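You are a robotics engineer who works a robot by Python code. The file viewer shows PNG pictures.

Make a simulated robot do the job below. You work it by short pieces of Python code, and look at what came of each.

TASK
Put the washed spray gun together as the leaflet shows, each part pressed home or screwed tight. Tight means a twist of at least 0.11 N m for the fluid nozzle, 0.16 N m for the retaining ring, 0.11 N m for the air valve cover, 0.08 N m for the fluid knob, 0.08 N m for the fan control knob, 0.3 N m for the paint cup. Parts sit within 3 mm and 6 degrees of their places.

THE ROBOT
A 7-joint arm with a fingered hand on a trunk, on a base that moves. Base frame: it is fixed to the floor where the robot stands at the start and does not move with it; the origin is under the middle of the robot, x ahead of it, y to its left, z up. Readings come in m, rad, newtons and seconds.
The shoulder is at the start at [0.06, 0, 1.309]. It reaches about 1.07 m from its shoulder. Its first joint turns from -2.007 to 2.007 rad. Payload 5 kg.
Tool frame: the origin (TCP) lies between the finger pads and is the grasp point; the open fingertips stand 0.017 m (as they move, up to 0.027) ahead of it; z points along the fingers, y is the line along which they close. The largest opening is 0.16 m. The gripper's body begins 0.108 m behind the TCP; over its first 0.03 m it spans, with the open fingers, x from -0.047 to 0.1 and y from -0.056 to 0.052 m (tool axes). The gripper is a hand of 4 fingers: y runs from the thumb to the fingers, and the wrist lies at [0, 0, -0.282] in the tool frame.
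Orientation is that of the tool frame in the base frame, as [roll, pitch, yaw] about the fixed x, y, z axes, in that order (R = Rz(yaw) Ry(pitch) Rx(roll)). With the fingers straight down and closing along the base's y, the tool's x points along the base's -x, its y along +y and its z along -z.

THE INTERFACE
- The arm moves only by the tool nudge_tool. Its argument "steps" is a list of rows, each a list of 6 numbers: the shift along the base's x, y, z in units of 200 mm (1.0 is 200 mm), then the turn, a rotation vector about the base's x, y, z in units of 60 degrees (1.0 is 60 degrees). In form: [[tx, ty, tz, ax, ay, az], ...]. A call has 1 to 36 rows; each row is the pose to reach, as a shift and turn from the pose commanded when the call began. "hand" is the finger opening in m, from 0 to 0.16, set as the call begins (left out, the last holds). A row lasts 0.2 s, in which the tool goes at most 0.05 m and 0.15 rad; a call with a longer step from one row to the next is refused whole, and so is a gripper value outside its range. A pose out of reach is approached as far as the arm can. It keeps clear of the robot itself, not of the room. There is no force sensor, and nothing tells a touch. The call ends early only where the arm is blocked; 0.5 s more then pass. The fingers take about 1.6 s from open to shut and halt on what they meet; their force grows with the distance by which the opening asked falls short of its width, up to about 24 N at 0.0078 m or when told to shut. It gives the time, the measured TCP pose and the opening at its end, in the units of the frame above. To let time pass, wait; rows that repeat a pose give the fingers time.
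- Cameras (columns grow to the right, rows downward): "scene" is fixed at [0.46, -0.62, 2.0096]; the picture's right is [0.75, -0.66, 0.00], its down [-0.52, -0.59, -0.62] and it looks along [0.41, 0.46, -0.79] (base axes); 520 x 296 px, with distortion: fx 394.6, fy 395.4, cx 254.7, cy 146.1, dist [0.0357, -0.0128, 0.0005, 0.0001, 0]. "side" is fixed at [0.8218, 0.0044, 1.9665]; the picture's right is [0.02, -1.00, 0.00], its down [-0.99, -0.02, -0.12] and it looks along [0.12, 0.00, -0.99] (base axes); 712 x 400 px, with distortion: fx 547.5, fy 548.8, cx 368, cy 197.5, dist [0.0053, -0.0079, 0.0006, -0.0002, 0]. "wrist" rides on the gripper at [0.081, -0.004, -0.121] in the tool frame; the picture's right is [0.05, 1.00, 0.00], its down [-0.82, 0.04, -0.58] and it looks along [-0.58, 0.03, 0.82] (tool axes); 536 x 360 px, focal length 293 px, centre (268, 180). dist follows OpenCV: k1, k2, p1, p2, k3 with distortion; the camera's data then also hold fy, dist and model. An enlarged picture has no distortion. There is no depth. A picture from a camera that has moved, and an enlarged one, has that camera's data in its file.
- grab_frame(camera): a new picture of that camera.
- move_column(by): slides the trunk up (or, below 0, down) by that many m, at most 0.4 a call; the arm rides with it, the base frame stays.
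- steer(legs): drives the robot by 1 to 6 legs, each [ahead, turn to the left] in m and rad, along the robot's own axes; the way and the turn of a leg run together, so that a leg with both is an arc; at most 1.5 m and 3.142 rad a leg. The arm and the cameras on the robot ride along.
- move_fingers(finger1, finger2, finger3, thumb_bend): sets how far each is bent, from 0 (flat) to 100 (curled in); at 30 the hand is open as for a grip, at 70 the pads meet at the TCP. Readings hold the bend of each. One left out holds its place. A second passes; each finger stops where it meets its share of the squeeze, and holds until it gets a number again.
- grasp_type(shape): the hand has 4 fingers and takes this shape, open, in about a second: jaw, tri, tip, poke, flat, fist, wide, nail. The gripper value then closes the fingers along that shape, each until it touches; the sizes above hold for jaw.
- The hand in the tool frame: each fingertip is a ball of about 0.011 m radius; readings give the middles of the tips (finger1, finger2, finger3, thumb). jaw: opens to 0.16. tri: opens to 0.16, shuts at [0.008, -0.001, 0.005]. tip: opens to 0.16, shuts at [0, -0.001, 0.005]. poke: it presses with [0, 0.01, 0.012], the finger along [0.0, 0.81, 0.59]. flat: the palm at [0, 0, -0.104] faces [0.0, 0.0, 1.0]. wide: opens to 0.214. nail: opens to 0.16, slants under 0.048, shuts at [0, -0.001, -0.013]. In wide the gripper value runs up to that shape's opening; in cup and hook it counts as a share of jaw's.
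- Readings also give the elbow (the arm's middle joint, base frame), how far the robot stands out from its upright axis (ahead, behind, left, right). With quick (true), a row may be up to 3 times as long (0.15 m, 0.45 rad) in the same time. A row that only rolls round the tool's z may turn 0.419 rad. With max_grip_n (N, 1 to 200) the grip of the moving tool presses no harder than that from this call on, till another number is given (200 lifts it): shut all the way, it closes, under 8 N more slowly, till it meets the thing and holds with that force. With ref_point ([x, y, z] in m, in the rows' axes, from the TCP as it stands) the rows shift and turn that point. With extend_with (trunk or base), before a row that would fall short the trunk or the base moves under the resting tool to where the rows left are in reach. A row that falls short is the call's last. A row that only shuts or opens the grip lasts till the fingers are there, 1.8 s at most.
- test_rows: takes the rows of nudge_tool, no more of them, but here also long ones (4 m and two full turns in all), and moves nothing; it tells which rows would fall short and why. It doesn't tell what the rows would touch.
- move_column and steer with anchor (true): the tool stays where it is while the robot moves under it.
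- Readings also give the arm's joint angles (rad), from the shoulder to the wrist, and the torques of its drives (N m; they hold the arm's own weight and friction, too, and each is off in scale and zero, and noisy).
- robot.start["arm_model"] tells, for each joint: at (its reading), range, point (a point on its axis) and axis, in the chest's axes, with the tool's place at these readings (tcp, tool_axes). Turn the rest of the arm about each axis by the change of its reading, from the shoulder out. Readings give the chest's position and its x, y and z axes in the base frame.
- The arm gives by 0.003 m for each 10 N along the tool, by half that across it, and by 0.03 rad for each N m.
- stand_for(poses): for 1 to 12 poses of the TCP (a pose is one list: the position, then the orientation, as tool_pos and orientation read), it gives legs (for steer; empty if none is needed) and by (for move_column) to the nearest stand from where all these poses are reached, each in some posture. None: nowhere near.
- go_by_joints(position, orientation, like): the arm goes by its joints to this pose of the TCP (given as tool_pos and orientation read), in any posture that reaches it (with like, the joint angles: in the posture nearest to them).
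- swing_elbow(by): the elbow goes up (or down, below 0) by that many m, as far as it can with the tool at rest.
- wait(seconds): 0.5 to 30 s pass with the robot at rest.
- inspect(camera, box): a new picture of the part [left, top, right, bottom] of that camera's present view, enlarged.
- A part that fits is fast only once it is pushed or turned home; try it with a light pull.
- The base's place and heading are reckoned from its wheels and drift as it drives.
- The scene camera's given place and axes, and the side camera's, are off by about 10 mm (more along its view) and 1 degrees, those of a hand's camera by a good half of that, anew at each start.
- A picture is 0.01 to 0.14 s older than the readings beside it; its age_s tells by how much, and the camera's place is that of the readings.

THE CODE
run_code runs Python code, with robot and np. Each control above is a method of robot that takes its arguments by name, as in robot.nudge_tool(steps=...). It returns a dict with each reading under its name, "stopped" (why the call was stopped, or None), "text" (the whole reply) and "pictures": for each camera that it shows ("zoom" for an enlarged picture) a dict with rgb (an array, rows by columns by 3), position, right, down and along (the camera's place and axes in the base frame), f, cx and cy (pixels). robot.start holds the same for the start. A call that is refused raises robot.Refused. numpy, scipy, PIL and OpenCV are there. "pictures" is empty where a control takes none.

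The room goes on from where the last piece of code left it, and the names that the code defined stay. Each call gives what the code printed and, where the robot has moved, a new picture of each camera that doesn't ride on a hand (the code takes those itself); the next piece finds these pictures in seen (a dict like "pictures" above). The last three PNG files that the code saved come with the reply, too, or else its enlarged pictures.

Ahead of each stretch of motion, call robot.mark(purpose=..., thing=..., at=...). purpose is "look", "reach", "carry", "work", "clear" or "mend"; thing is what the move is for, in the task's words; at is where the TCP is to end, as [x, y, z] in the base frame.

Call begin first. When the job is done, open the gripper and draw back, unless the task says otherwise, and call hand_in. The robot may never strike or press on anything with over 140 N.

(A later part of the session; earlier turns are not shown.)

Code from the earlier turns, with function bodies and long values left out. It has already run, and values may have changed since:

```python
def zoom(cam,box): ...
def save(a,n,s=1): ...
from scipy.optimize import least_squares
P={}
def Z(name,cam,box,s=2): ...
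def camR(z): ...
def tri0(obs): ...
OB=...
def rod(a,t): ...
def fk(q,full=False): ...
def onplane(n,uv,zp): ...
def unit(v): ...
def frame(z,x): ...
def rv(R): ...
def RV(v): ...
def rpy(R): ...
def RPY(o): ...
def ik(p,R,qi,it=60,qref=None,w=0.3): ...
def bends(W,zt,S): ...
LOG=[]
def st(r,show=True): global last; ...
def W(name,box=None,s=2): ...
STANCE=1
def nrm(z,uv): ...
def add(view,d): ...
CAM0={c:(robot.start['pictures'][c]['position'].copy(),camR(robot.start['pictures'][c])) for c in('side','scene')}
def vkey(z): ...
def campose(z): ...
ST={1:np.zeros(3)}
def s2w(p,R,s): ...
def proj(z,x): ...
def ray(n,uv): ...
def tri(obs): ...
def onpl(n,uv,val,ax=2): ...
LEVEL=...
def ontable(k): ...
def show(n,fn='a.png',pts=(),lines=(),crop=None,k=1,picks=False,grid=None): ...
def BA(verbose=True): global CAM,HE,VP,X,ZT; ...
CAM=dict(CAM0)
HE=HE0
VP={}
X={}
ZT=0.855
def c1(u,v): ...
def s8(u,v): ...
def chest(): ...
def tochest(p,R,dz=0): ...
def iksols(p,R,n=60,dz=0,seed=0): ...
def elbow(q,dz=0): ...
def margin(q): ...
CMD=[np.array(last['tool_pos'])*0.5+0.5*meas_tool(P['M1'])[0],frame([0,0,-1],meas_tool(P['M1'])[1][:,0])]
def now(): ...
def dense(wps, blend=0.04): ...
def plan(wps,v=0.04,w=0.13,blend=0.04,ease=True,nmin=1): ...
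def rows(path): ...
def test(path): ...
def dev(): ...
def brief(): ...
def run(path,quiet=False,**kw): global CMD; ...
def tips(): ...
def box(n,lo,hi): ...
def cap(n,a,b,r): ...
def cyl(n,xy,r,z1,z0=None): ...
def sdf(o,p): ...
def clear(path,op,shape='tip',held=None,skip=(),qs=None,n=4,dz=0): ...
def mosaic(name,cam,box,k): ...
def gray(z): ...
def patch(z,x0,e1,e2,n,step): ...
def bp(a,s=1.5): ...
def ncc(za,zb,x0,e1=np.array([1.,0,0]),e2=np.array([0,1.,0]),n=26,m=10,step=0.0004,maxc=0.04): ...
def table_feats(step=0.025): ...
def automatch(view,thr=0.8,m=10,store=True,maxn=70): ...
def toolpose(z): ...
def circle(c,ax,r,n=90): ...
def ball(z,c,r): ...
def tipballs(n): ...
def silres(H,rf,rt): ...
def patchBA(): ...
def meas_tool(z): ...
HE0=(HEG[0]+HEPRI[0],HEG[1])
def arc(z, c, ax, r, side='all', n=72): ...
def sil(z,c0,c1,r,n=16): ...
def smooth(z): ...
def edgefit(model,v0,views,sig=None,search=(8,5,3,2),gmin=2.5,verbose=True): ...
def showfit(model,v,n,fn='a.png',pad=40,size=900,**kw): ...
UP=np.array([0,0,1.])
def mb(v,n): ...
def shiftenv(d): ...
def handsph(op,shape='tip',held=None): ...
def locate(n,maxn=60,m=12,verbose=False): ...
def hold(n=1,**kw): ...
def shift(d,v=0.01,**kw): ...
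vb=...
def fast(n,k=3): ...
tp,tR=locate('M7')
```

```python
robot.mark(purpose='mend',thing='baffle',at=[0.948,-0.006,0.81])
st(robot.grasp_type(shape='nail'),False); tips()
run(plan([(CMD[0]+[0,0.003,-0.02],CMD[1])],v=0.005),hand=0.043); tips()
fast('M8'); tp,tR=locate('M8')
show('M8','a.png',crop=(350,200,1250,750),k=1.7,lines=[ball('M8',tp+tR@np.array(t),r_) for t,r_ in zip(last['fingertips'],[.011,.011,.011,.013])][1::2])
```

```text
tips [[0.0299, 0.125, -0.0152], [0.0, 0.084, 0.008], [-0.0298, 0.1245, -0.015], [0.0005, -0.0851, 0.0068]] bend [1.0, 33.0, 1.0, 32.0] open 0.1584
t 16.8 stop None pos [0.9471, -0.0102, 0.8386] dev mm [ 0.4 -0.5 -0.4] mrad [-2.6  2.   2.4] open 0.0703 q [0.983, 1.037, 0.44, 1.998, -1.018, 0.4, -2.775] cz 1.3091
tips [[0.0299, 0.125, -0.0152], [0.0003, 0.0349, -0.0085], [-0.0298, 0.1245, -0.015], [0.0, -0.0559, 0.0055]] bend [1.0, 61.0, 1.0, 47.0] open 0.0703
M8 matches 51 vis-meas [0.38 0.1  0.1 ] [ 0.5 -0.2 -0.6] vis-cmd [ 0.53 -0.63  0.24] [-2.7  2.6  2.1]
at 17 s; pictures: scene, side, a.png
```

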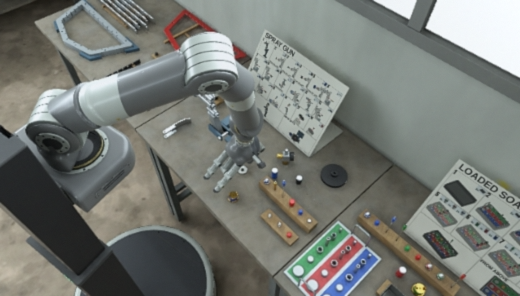

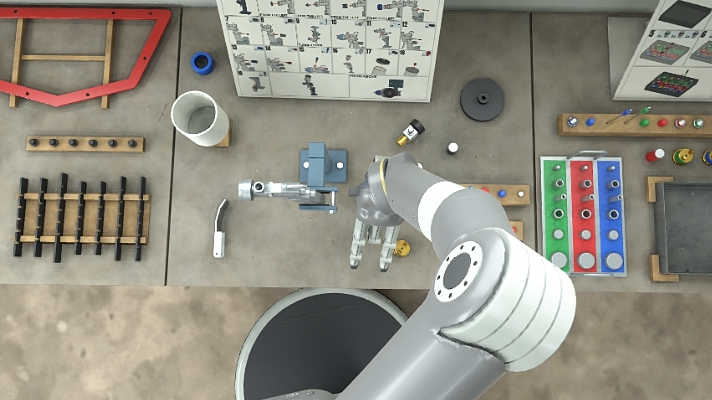

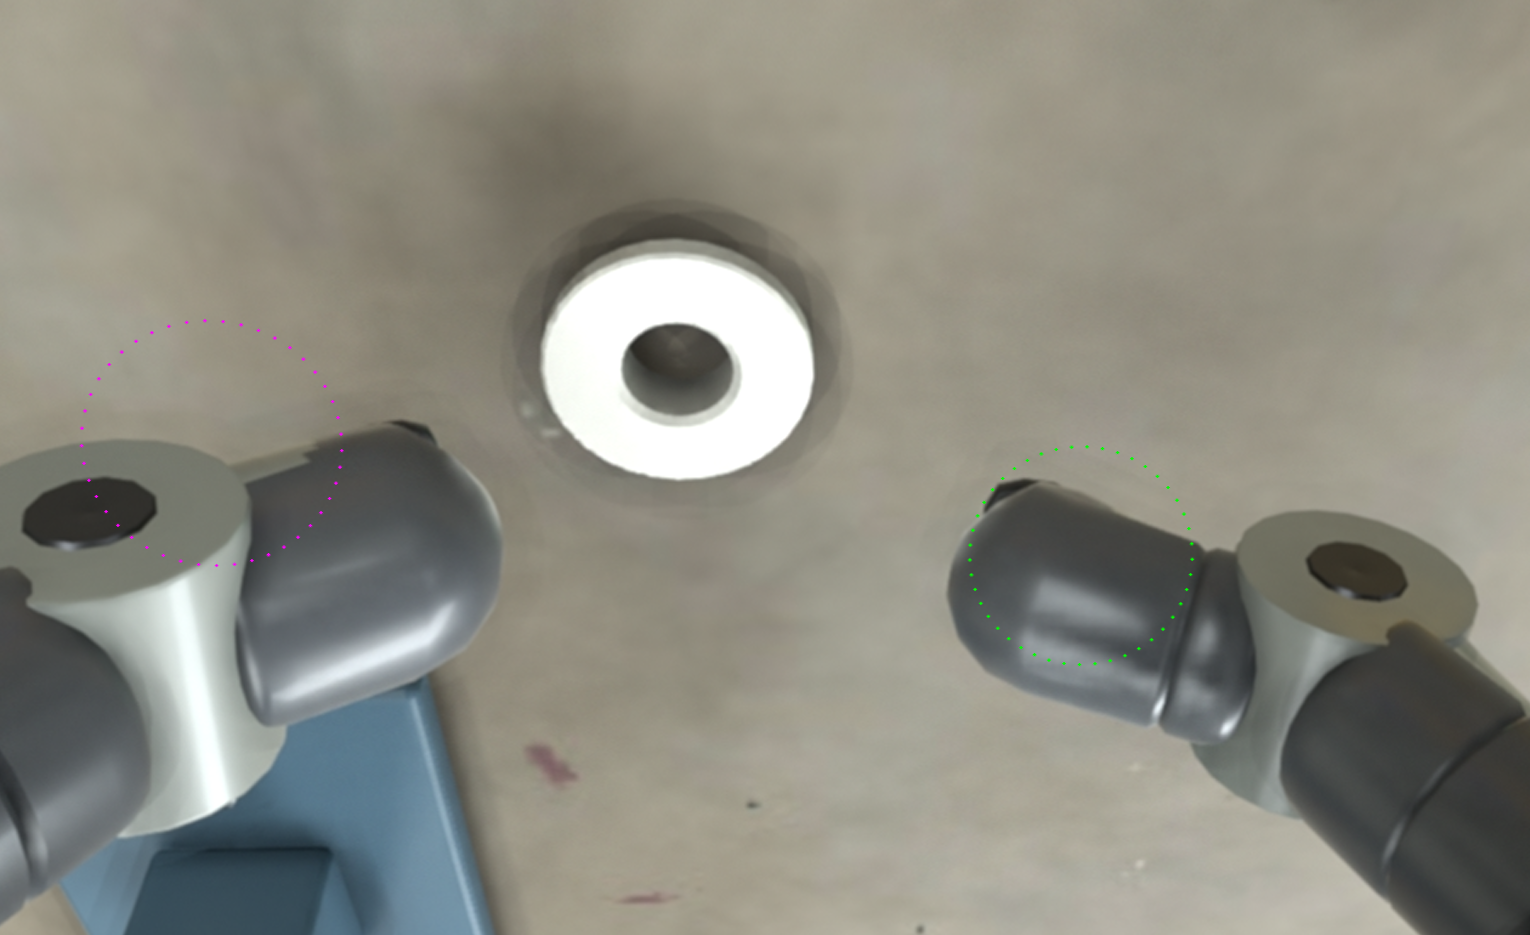

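```python
st(robot.wait(seconds=0.5),False); tips()
mb=lambda v,n:[arc(n,v[:3]/1000,UP,v[3]/1000,(60,300))]
vb=edgefit(mb,np.r_[vb[:2],ZT*1000+7.5,16.5],['M7','M8'],sig=[5,5,0.01,5],search=(12,6,3,2))
vb2=edgefit(mb,np.r_[vb[:2],ZT*1000+7.5,16.5],['M1','M2','M3','M5','C8'],search=(6,3,2)); print(ZT)
mosaic('N1','wrist',[170,130,350,230],6); show('N1','a.png',k=1.4,lines=[ball('N1',tp+tR@np.array(t),r_) for t,r_ in zip(last['fingertips'],[.011,.011,.011,.013])][1::2])
z=mosaic('C9','scene',[200,145,287,194],6)
show('C9','b.png',k=2.6,lines=[ball('C9',tp+tR@np.array(t),0.011) for t in last['fingertips']],grid=20)
```

```text
tips [[0.0301, 0.1217, -0.0134], [-0.0005, 0.0295, -0.0133], [-0.0303, 0.1241, -0.0141], [0.0006, -0.0356, -0.0106]] bend [3.0, 66.0, 2.0, 50.0] open 0.0442
fit [949.82  -5.17 809.74  16.37] inl 34 / 96 med 0.69 sd [0.13 0.14 0.01 0.14]
fit [949.23  -5.63 810.62  16.5 ] inl 235 / 240 med 0.24 sd [0.02 0.07 0.1  0.02]
0.8022391426682374
at 18 s; pictures: scene, side, a.png, b.png
```

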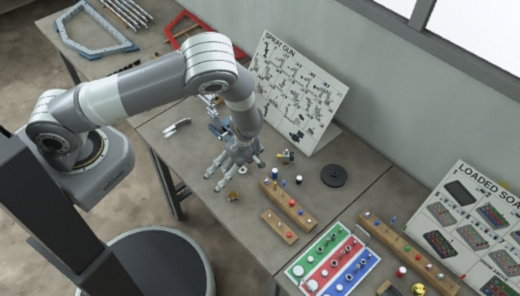

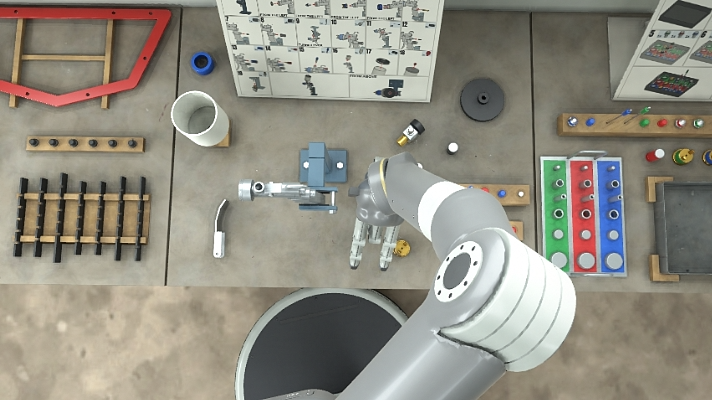

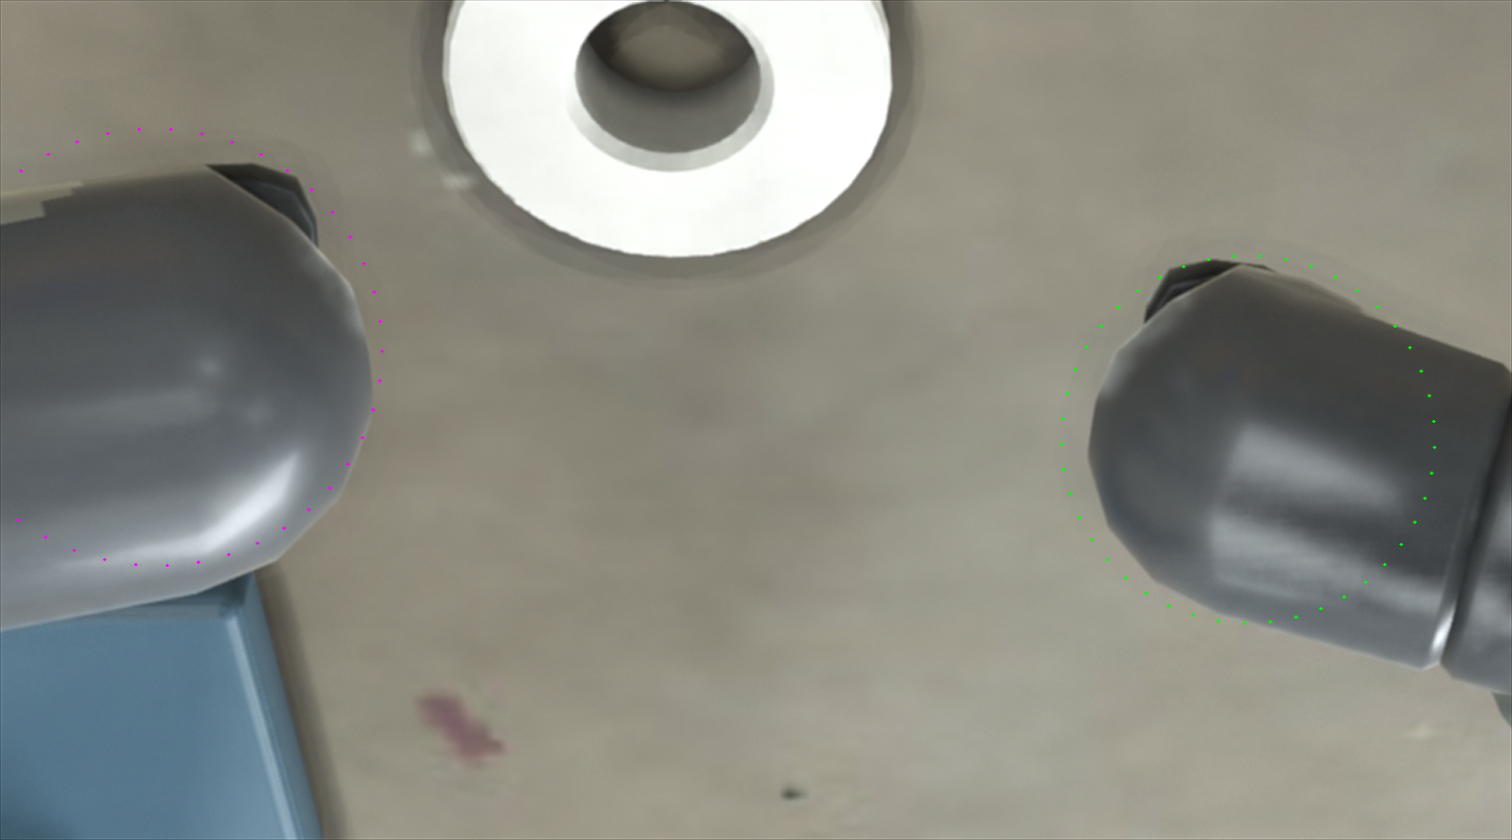

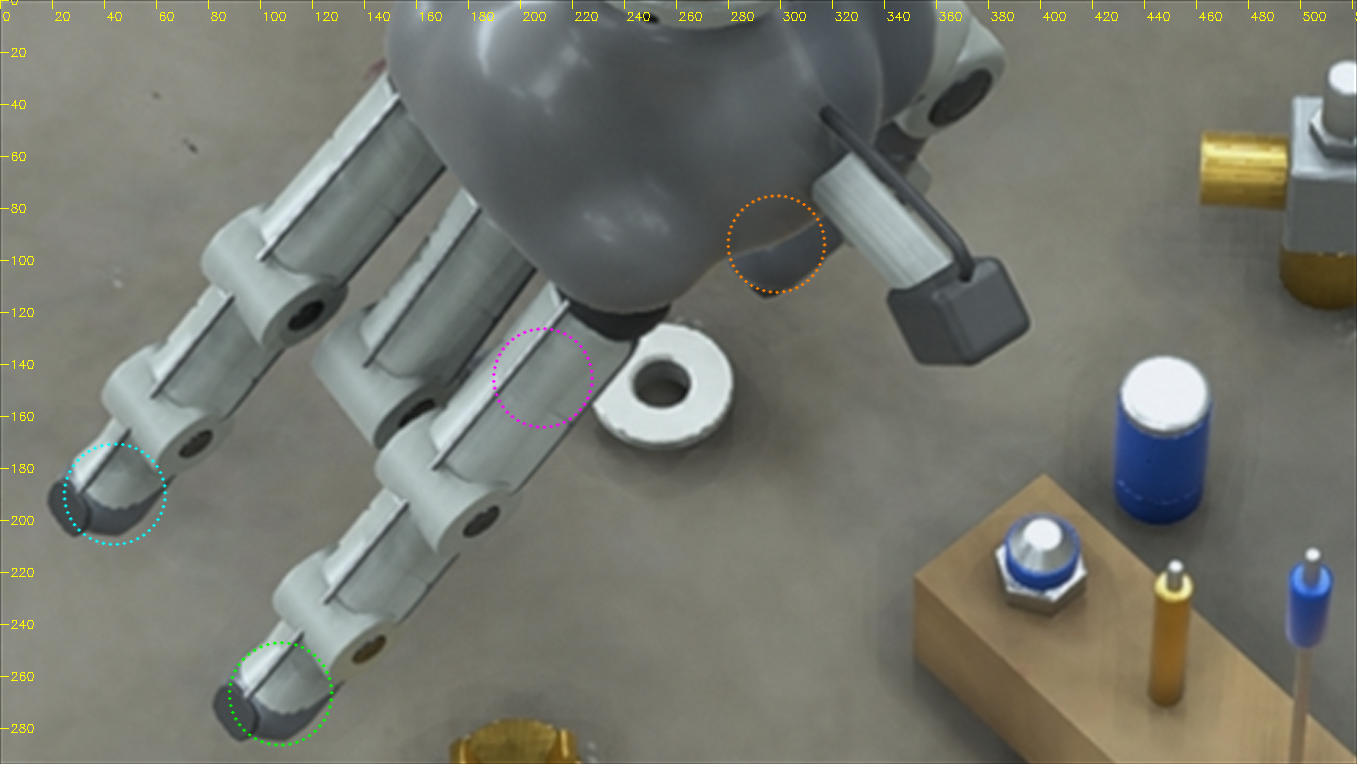

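```python
vb=edgefit(mb,np.r_[vb[:2],vb2[2],16.5],['M7','M8'],sig=[5,5,0.01,5],search=(6,3,2))
Rg=RV([np.radians(3),0,0])@frame([0,0,-1],[-0.08,-1,0])
off=np.array([0.0006,0.0,0.0002])
pg=np.r_[vb[:2]/1000,ZT+0.007]-Rg@np.array([0,-0.003,-0.006]); print(pg)
pth=plan([(pg+[0,-0.001,0.012]-off,Rg),(pg+[0,0,0.0005]-off,Rg)],v=0.008,blend=0.01); print(clear([(p+R@[0,0,0.0],R) for p,R in pth],0.044,skip=('table','baffle','plate')))
run(pth); tips()
fast('M9'); tp,tR=locate('M9'); print(tp-[0,0,ZT])
show('M9','a.png',crop=(450,280,1150,680),k=2)
```

```text
fit [949.84  -5.75 810.62  16.31] inl 25 / 96 med 0.87 sd [0.16 0.18 0.01 0.17]
[ 0.9469 -0.0052  0.8033]
[('clamp', 'backbox', 4, 4), ('aircap', 'f1', 5, 11), ('clampbolt', 'body', 3, 21), ('handle', 'backbox', 5, 26)]
t 19.5 stop None pos [0.948, -0.0053, 0.8024] dev mm [ 1.7 -0.1 -1.2] mrad [ 5.7 -1.  -0.3] open 0.0414 q [0.801, 1.079, 0.286, 1.976, -1.072, 0.274, -2.569] cz 1.3091
tips [[0.0298, 0.1241, -0.0151], [0.0003, 0.032, -0.012], [-0.0299, 0.1238, -0.0153], [-0.0003, -0.0344, -0.014]] bend [2.0, 64.0, 2.0, 50.0] open 0.0414
M9 matches 25 vis-meas [-0.37  0.65  0.46] [-0.5 -0.1  0.8] vis-cmd [ 0.9   0.52 -1.04] [ 5.4 -1.   1.2]
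[ 0.9472 -0.0047 -0.0007]
at 20 s; pictures: scene, side, a.png
```

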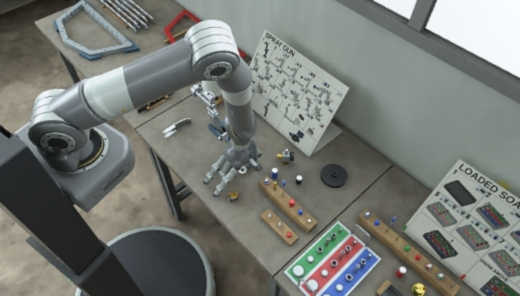

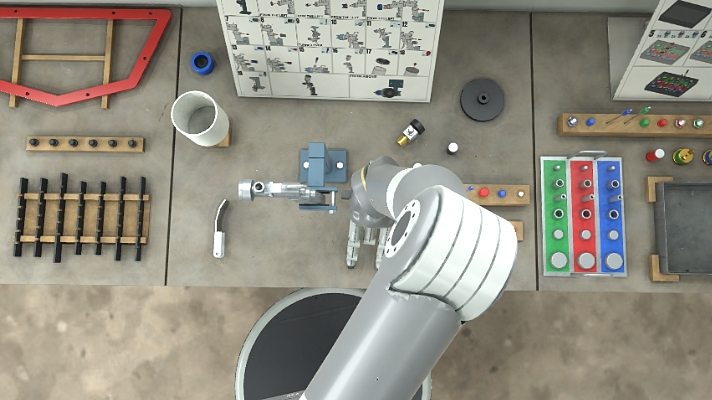

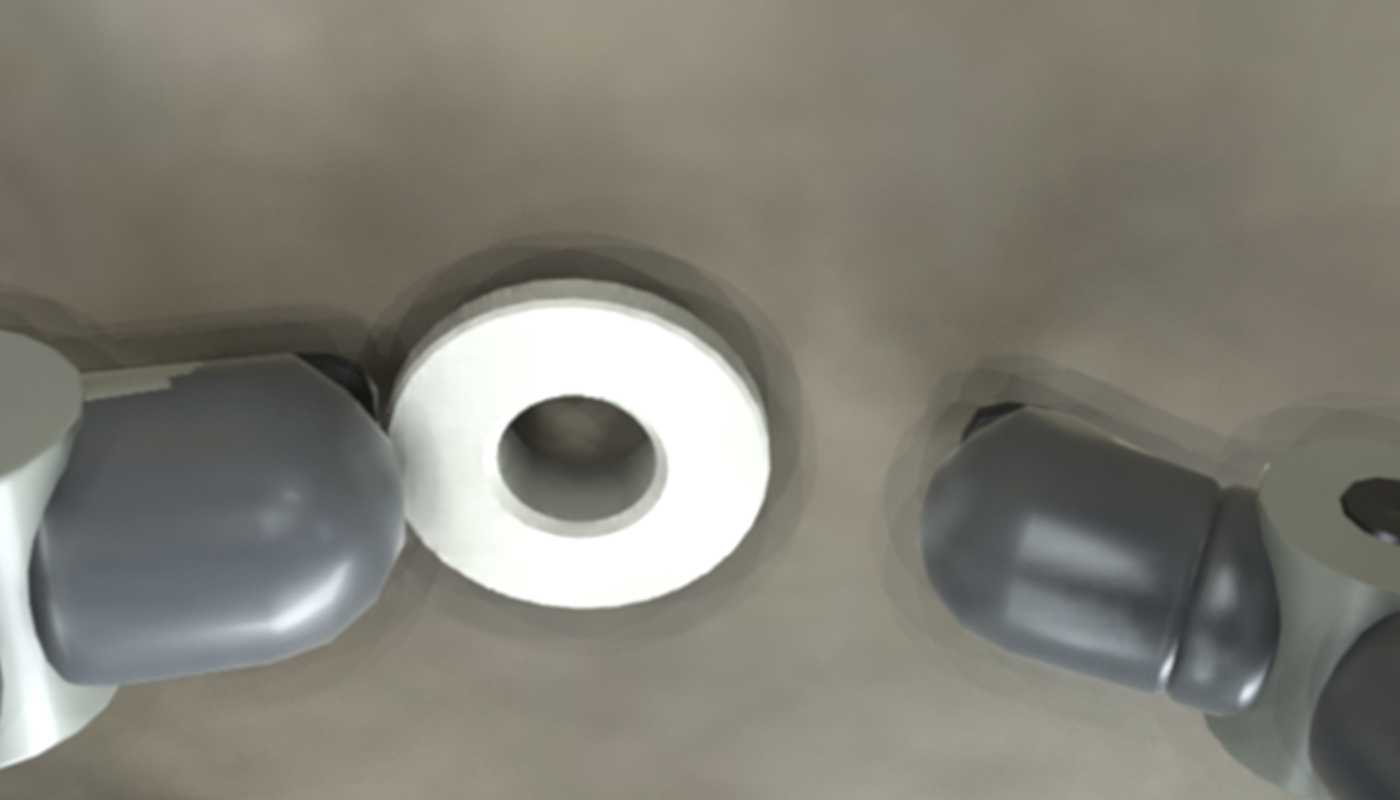

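```python
for n,uv in(('M8',(350+678/1.7,200+367/1.7)),('M9',(450+580/2,280+460/2))):
    c=onpl(n,uv,vb2[2]/1000); v=edgefit(mb,np.r_[c*1000,16.5],[n],sig=[5,5,0.01,5],search=(6,3,2)); print(tR.T@(v[:3]/1000-tp))
vb=v
for t in last['fingertips']: print(tp+tR@np.array(t)-[0,0,ZT])
print(LOG[-1]['joint torques'],LOG[-2]['joint torques'])
```

```text
fit [955.27  -5.68 810.62  16.64] inl 46 / 48 med 0.24 sd [0.03 0.05 0.01 0.03]
[-0.0001 -0.0081 -0.0081]
fit [954.76  -5.29 810.62  16.41] inl 40 / 48 med 0.3 sd [0.03 0.05 0.01 0.03]
[-0.0004 -0.0076 -0.0081]
[ 0.8211 -0.0255  0.0131]
[ 0.9152 -0.0032  0.0114]
[0.8261 0.0339 0.0167]
[ 0.9815 -0.0079  0.0131]
[-0.06, -26.61, 1.3, -1.99, -0.06, -0.12, -0.06] [0.06, -25.15, 2.78, -2.22, 0.0, -0.06, -0.04]
at 20 s; pictures: none, as the robot has not moved
```

```python
run([(CMD[0]+[0.004,0,-0.0005],CMD[1]),(CMD[0]+[0.004,0,-0.002],CMD[1])]); tips(); print(last['joint torques'])
fast('M10'); tp,tR=locate('M10'); print(tp-[0,0,ZT])
for t in last['fingertips']: print(tp+tR@np.array(t)-[0,0,ZT])
show('M10','a.png',crop=(450,280,1150,680),k=2)
```

```text
t 20.0 stop None pos [0.9504, -0.0039, 0.8007] dev mm [ 0.1  1.3 -0.9] mrad [ 3.7 -0.9 -0.3] open 0.0414 q [0.806, 1.086, 0.293, 1.962, -1.07, 0.286, -2.581] cz 1.3091
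tips [[0.0298, 0.1241, -0.0151], [0.0003, 0.032, -0.012], [-0.0299, 0.1238, -0.0153], [-0.0003, -0.0344, -0.014]] bend [2.0, 64.0, 2.0, 50.0] open 0.0414
[0.79, -25.68, 1.45, -2.12, 0.04, 0.0, -0.09]
M10 matches 23 vis-meas [-0.15 -1.05 -0.15] [-0.1 -0.6  1.2] vis-cmd [ 0.56 -0.12 -0.02] [ 4.  -0.3  1.3]
[ 0.9508 -0.0053 -0.0002]
[ 0.8248 -0.0261  0.0137]
[ 0.9189 -0.0038  0.0119]
[0.8297 0.0333 0.0172]
[ 0.9851 -0.0085  0.0136]
at 20 s; pictures: scene, side, a.png
```

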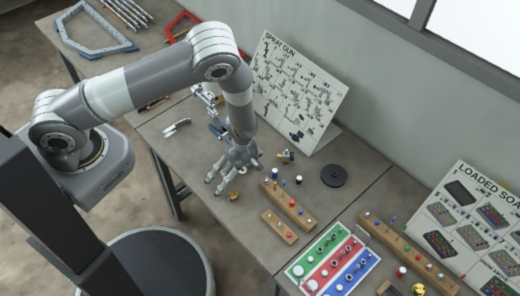

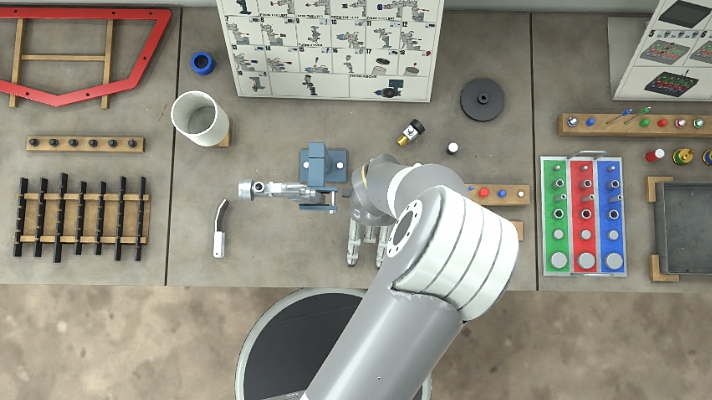

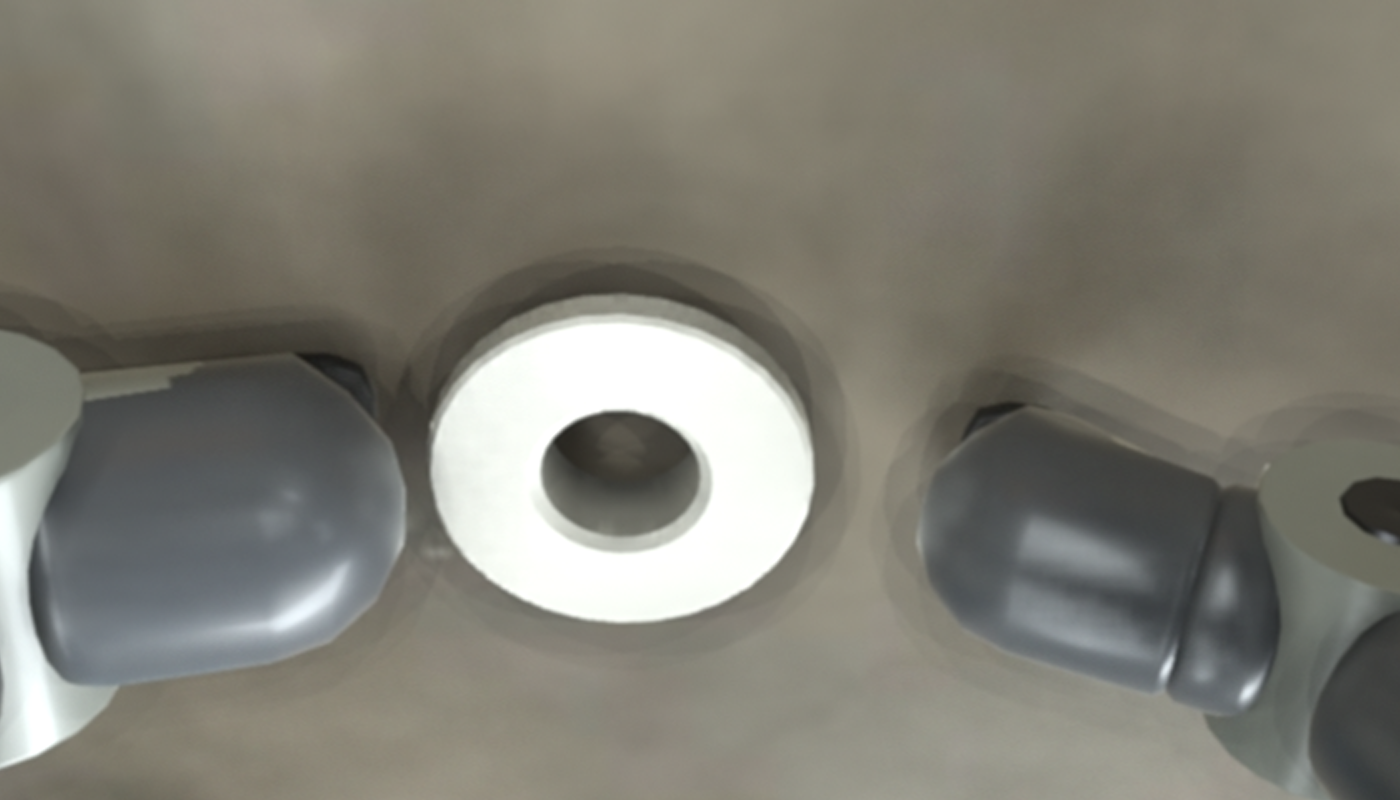

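```python
import re,types
src_BA='''
def BA(verbose=True):
    global CAM,HE,VP,X,ZT
    keys=[k for k,o in OB.items() if len(o)>=2]
    wv={}
    for k in keys:
        for n,uv in OB[k]:
            if P[n]['cam']=='wrist': wv.setdefault(vkey(P[n]),P[n])
    wk=list(wv); sts=sorted({wv[k]['stance'] for k in wk}-{1})
    cams=[CAM['side'],CAM['scene']]+[campose(wv[k]) for k in wk]; nc=len(cams)
    X0=np.array([X[k] if k in X else tri(OB[k])[0] for k in keys])
    ci=[];pi=[];nn=[];sg=[];nm=[]
    for i,k in enumerate(keys):
        for n,uv in OB[k]:
            z=P[n]; ci.append({'side':0,'scene':1}.get(z['cam']) if z['cam']!='wrist' else 2+wk.index(vkey(z))); pi.append(i); nn.append(nrm(z,uv)[:2]); sg.append((0.9 if z['s']==1 else 0.6)/z['f']*(0.5 if k[:2]=='t_' else 1.3)); nm.append((k,n))
    ci=np.array(ci);pi=np.array(pi);nn=np.array(nn);sg=np.array(sg)
    tb=np.array([i for i,k in enumerate(keys) if ontable(k)]); lv=[[keys.index(k) for k in g if k in keys] for g in LEVEL]
    MT=[meas_tool(wv[k]) for k in wk]; o1=nc*6+7; o2=o1+3*len(sts)
    def unpack(v):
        C=[(cams[i][0]+v[6*i:6*i+3],RV(v[6*i+3:6*i+6])@cams[i][1]) for i in range(nc)]
        h=v[nc*6:nc*6+6]; return C,(HE0[0]+h[:3],RV(h[3:])@HE0[1]),v[nc*6+6],X0+v[o2:].reshape(-1,3)
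    def res(v):
        C,H,zt,XX=unpack(v)
        for j,s in enumerate(sts): ST[s]=v[o1+3*j:o1+3*j+3].copy()
        Cp=np.array([c[0] for c in C]);CR=np.array([c[1] for c in C])
        c=np.einsum('ni,nij->nj',XX[pi]-Cp[ci],CR[ci]); e=(c[:,:2]/c[:,2:]-nn)/sg[:,None]
        out=[e.ravel(),(XX[tb,2]-zt)/0.00005]
        for g in lv: out.append((XX[g,2]-XX[g,2].mean())/0.0003)
        for i,n in enumerate(('side','scene')): out+=[(C[i][0]-CAM0[n][0])/0.015,rv(C[i][1]@CAM0[n][1].T)/0.02]
        out+=[(v[nc*6:nc*6+3]-HEP[0])/HEP[1],v[nc*6+3:nc*6+6]/0.008,v[o1:o2]/0.03,silres(H,0.0104,0.0125)/0.6]
        for j,k in enumerate(wk):
            p,R=s2w(*MT[j],wv[k]['stance']); Rt=C[2+j][1]@H[1].T; pt=C[2+j][0]-Rt@H[0]
            out+=[(pt-p)/0.0004,rv(Rt@R.T)/0.0008]
        return np.concatenate(out)
    v=np.zeros(o2+3*len(keys)); v[nc*6+6]=ZT; v[nc*6:nc*6+3]=HE[0]-HE0[0]; v[nc*6+3:nc*6+6]=rv(HE[1]@HE0[1].T)
    for j,s in enumerate(sts): v[o1+3*j:o1+3*j+3]=ST[s]
    no=2*len(ci)+len(tb)
    for it in range(8):
        r0=res(v); J=np.zeros((len(r0),len(v)))
        for a in range(o2):
            d=v.copy();d[a]+=1e-6;J[:,a]=(res(d)-r0)/1e-6
        own=np.r_[np.repeat(pi,2),tb]
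        for ax in range(3):
            d=v.copy();d[o2+ax::3]+=1e-6;col=(res(d)-r0)/1e-6; J[np.arange(no),o2+3*own+ax]=col[:no]
        row=no
        for g in lv:
            for a,i in enumerate(g):
                for b,j in enumerate(g): J[row+a,o2+3*j+2]=((a==b)-1/len(g))/0.0003
            row+=len(g)
        w=np.ones(len(r0))
        if it>0: w[:2*len(ci)]=np.repeat(1/np.sqrt(1+(r0[:2*len(ci)].reshape(-1,2)**2).sum(1)/3),2)
        J*=w[:,None]; Hs=J.T@J; dv=np.linalg.solve(Hs+1e-3*np.eye(len(v)),-J.T@(r0*w)); v+=dv
        if it>2 and np.abs(dv).max()<2e-5: break
    r0=res(v); C,HE,ZT,XX=unpack(v); CAM={'side':C[0],'scene':C[1]}
    for j,k in enumerate(wk): VP[k]=C[2+j]
    X={k:XX[i] for i,k in enumerate(keys)}
    e=np.linalg.norm(r0[:2*len(ci)].reshape(-1,2),axis=1)
    if verbose:
        sd=np.sqrt(np.diag(np.linalg.inv(Hs+1e-3*np.eye(len(v)))))
        print('n',len(ci),'rms',np.sqrt((e**2).mean()).round(2),'med',np.median(e).round(2),'ZT',round(ZT,4),'+-',sd[nc*6+6].round(4),'HE',v[nc*6:nc*6+6],'+-',sd[nc*6:nc*6+6],'ST',ST)
        print('worst',[(nm[i],float(e[i].round(1))) for i in np.argsort(-e)[:6]])
        print('view res (mm, mrad)'); rr=r0[-6*len(wk):].reshape(-1,6)*np.array([.4,.4,.4,.8,.8,.8]); print(rr[-12:].round(2))
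        for n in CAM: print(n,CAM[n][0]-CAM0[n][0],np.degrees(rv(CAM[n][1]@CAM0[n][1].T)))
    return nm,e
'''
exec(src_BA); HEP=(np.array([0,0,-0.001]),np.array([0.003,0.003,0.001]))
run([(CMD[0]+[0,0,-0.0015],CMD[1])]); tips(); print(last['joint torques'])
fast('M11'); tp,tR=locate('M11',verbose=True); print(tp-[0,0,ZT])
for n in['M5','M9','M10','M11']: print(n,toolpose(n)[0]-[0,0,ZT])
show('M11','a.png',crop=(450,280,1150,680),k=2)
```

```text
t 20.5 stop None pos [0.9514, -0.0036, 0.798] dev mm [ 1.1  1.6 -2.1] mrad [ 5.7 -1.  -0.3] open 0.0415 q [0.803, 1.089, 0.29, 1.96, -1.072, 0.281, -2.578] cz 1.3091
tips [[0.0298, 0.1241, -0.0151], [0.0003, 0.032, -0.012], [-0.0299, 0.1238, -0.0153], [-0.0003, -0.0344, -0.014]] bend [2.0, 64.0, 2.0, 50.0] open 0.0415
[0.43, -26.11, 1.19, -1.46, -0.03, -0.09, -0.09]
n 660 rms 0.63 med 0.35 ZT 0.8003 +- 0.0004 HE [ 0.0004  0.0002 -0.0007  0.0001 -0.0085 -0.0045] +- [0.0003 0.0002 0.0003 0.0005 0.0004 0.0023] ST {1: array([0., 0., 0.])}
worst [(('filter', 'M1'), 3.5), (('plate_b', 'M1'), 3.5), (('plate_c', 'M1'), 3.2), (('rack2D', 'M1'), 3.1), (('fan', 'M1'), 2.9), (('plate_c', 'C1'), 2.6)]
view res (mm, mrad)
[[ 0.4   0.06  0.27 -0.02 -0.29  1.02]
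 [-0.23  0.41  0.18  0.3   0.77 -0.35]
 [-0.35  1.02  0.42 -0.83  0.05  0.69]
 [-0.37 -0.65  0.02 -0.15 -0.04 -0.26]
 [ 0.51  0.2  -0.65 -0.22 -0.35 -0.24]
 [-0.24 -0.19  0.09  0.14  0.24  0.02]
 [ 0.36  0.17  0.24  0.41  0.13 -0.72]
 [ 0.46  0.18 -0.01  0.59 -0.01 -0.89]
 [-0.13 -0.95 -0.23 -0.12 -0.82  1.36]
 [-0.41 -0.25 -0.32 -0.29  0.38 -0.78]]
side [-0.0071 -0.0021  0.0027] [-0.0998 -0.1857 -0.4877]
scene [-0.0065 -0.0004 -0.0043] [-0.9288  0.5766 -0.742 ]
M11 matches 22 vis-meas [-0.37 -0.65  0.02] [-0.2 -0.  -0.3] vis-cmd [ 0.73  0.02 -0.61] [ 4.8 -1.4  0.8]
[ 0.951  -0.0052 -0.0009]
M5 [ 0.9482 -0.0064  0.0194]
M9 [ 0.9472 -0.0043  0.0022]
M10 [ 0.9508 -0.0052  0.0011]
M11 [ 0.951  -0.0052 -0.0009]
at 20 s; pictures: scene, side, a.png
```

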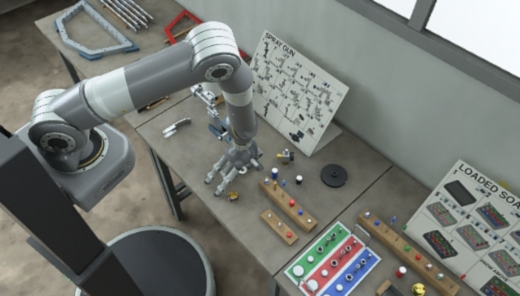

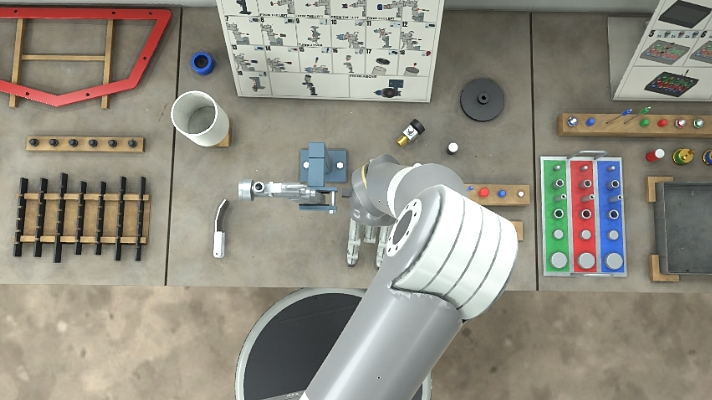

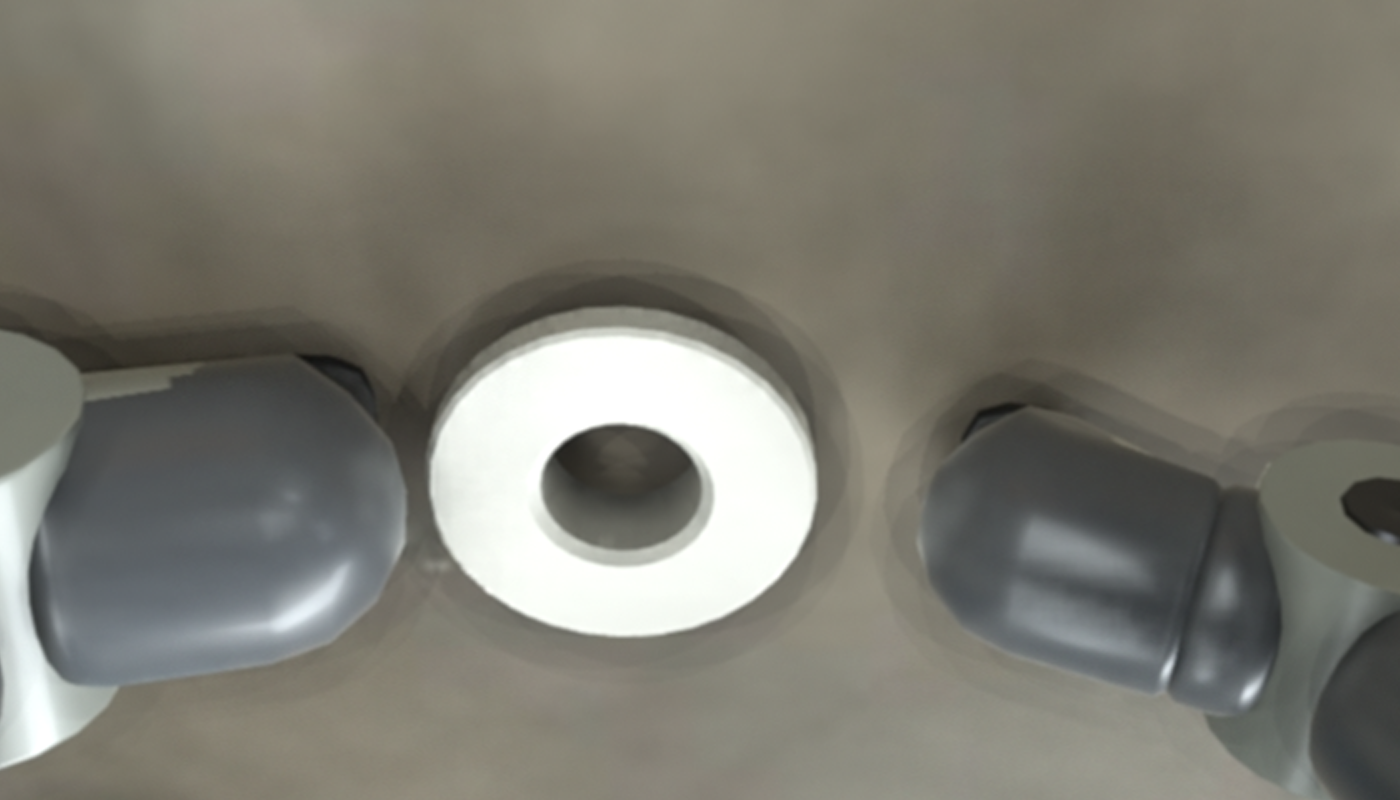

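```python
def pnp(n,extra=None,m=10,thr=0.75,verbose=True,maxn=80):
    # place one wrist view against the frozen table map, with the readings as prior
    z=P[n]; VP.pop(vkey(z),None); mp,mR=s2w(*meas_tool(z),z['stance']); cnt=0; v=np.zeros(6)
    for mm in(m,5):
        o=automatch(n,thr=thr,m=mm,store=False,maxn=maxn); XX=[a[2] for a in o]; UV=[a[3] for a in o]
        if extra: XX+=[a[0] for a in extra]; UV+=[a[1] for a in extra]
        cnt=len(XX)
        if cnt<3: break
        XX=np.array(XX); NN=np.array([nrm(z,u)[:2] for u in UV])
        def pose(v): R=RV(v[3:]/1000)@mR; return mp+v[:3]/1000+R@HE[0],R@HE[1]
        def f(v):
            p,R=pose(v); c=(XX-p)@R; e=((c[:,:2]/c[:,2:]-NN)*z['f']/0.4).ravel(); return np.r_[np.sign(e)*np.sqrt(4*np.log1p(e*e/4)),v[:3]/PS[0],v[3:]/PS[1]]
        v=least_squares(f,v,loss='linear').x if mm!=m else least_squares(lambda v:np.r_[((lambda c:(c[:,:2]/c[:,2:]-NN))((XX-pose(v)[0])@pose(v)[1])*z['f']).ravel(),v[:3]/2,v[3:]/4],v,loss='soft_l1').x
        VP[vkey(z)]=pose(v)
    tp,tR=toolpose(n)
    if verbose: print(n,'matches',cnt,'vis-meas',v.round(2),'vis-cmd',((tp-s2w(CMD[0],CMD[1],STANCE)[0])*1000).round(2),(rv(tR@s2w(CMD[0],CMD[1],STANCE)[1].T)*1000).round(1))
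    return tp,tR
PS=(0.45,0.8)
run([(CMD[0]+[0,0,-0.0015],CMD[1])]); tips(); print(last['joint torques'])
fast('M12'); tp,tR=pnp('M12'); print(tp-[0,0,ZT])
show('M12','a.png',crop=(450,280,1150,680),k=2)
```

```text
t 20.7 stop None pos [0.9513, -0.0035, 0.7978] dev mm [ 1.   1.7 -0.8] mrad [ 3.7 -0.9 -0.3] open 0.0414 q [0.803, 1.089, 0.29, 1.958, -1.072, 0.281, -2.578] cz 1.3092
tips [[0.0298, 0.1241, -0.0151], [0.0003, 0.032, -0.012], [-0.0299, 0.1238, -0.0153], [-0.0003, -0.0344, -0.014]] bend [2.0, 64.0, 2.0, 50.0] open 0.0414
[0.39, -24.37, 0.96, -2.28, -0.11, 0.04, -0.15]
M12 matches 24 vis-meas [-0.34 -0.67  0.21  0.45 -0.26 -0.24] vis-cmd [0.69 0.09 0.87] [ 4.3 -1.7  0.8]
[ 0.9509 -0.0051 -0.0009]
at 21 s; pictures: scene, side, a.png
```

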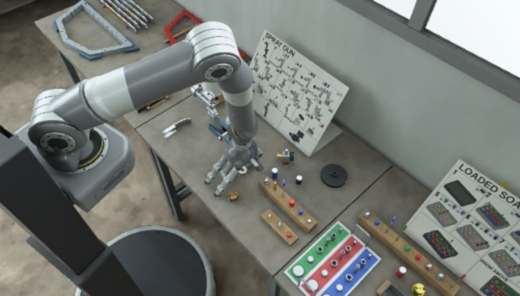

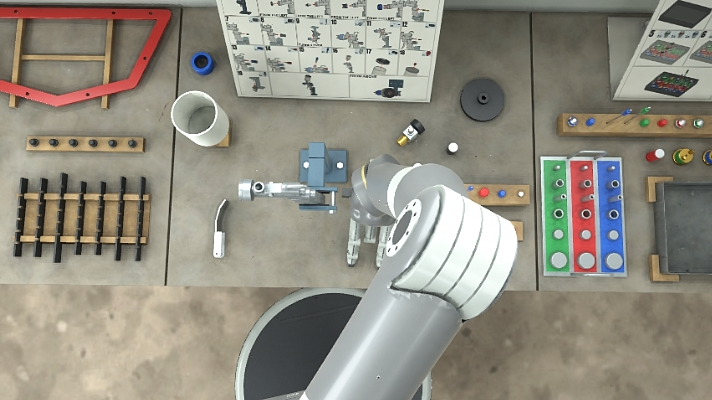

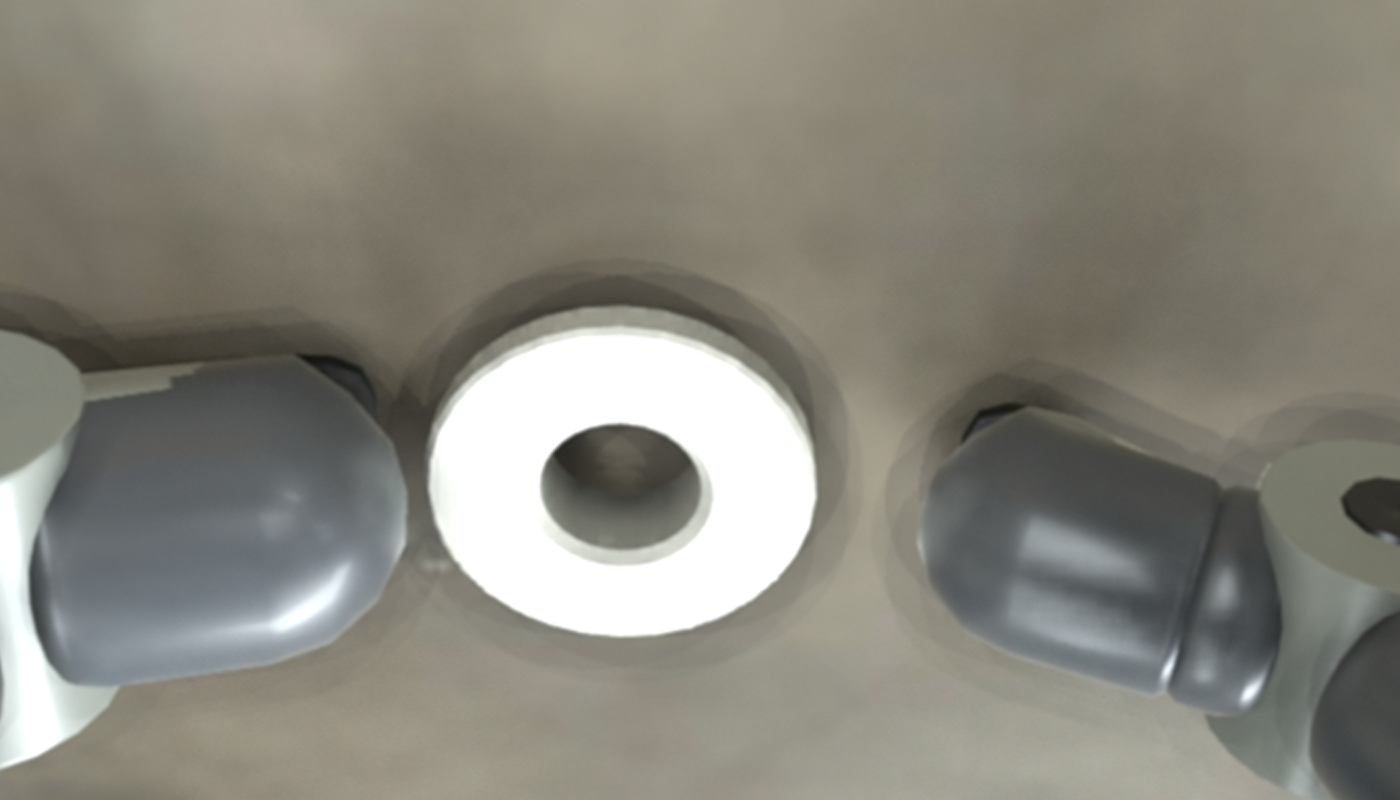

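```python
run([(CMD[0]+[0,-0.0006,0.0006],CMD[1])]*4,hand=0.0,max_grip_n=5); tips()
mosaic('N2','wrist',[170,120,350,230],6); show('N2','a.png',k=1.4)
```

```text
t 22.0 stop None pos [0.9511, -0.0073, 0.7989] dev mm [ 0.8 -1.5 -0.3] mrad [ 3.9  1.1 -2.2] open 0.0282 q [0.806, 1.091, 0.291, 1.957, -1.072, 0.286, -2.583] cz 1.3091
tips [[0.0298, 0.1207, -0.0105], [0.0003, 0.0221, -0.0116], [-0.0301, 0.1191, -0.0103], [0.0006, -0.0284, -0.0145]] bend [5.0, 69.0, 7.0, 53.0] open 0.0282
at 22 s; pictures: scene, side, a.png
```

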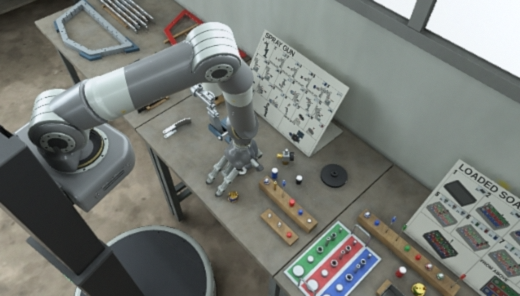

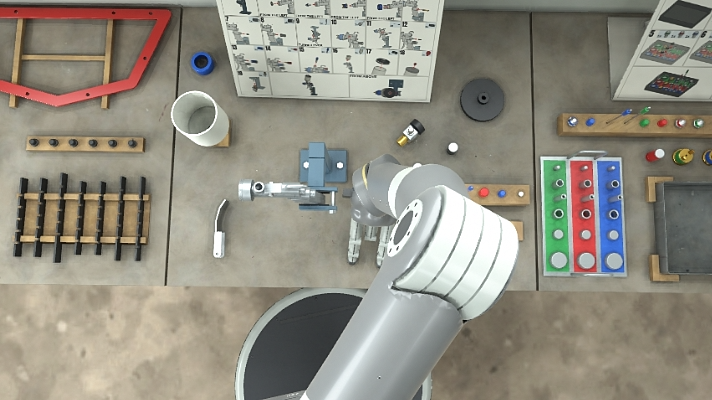

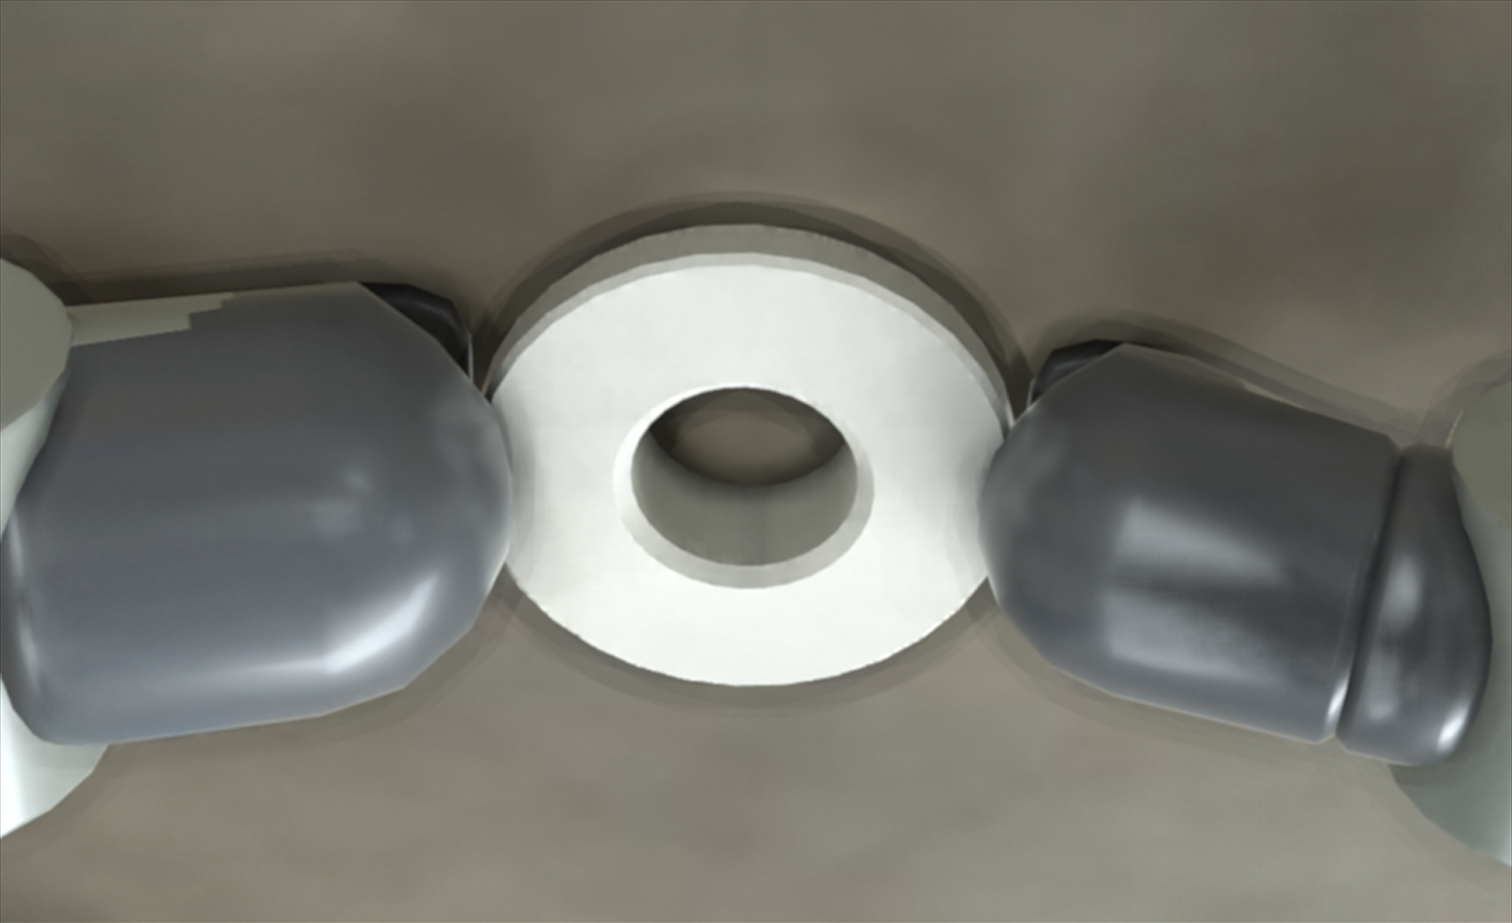

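```python
run([(CMD[0]+[0,0,h*1e-3],CMD[1]) for h in(2,6,12)]); tips()
mosaic('N3','wrist',[170,120,350,230],6); show('N3','a.png',k=1.4)
```

```text
t 23.0 stop None pos [0.9514, -0.0062, 0.8098] dev mm [ 1.1 -0.4 -1.4] mrad [ 0.1  3.4 -0.1] open 0.0254 q [0.817, 1.065, 0.307, 1.972, -1.066, 0.309, -2.597] cz 1.309
tips [[0.0302, 0.1033, -0.0001], [0.0003, 0.0221, -0.0116], [-0.0298, 0.1011, 0.002], [0.0006, -0.027, -0.0134]] bend [20.0, 69.0, 22.0, 53.0] open 0.0254
at 23 s; pictures: scene, side, a.png
```

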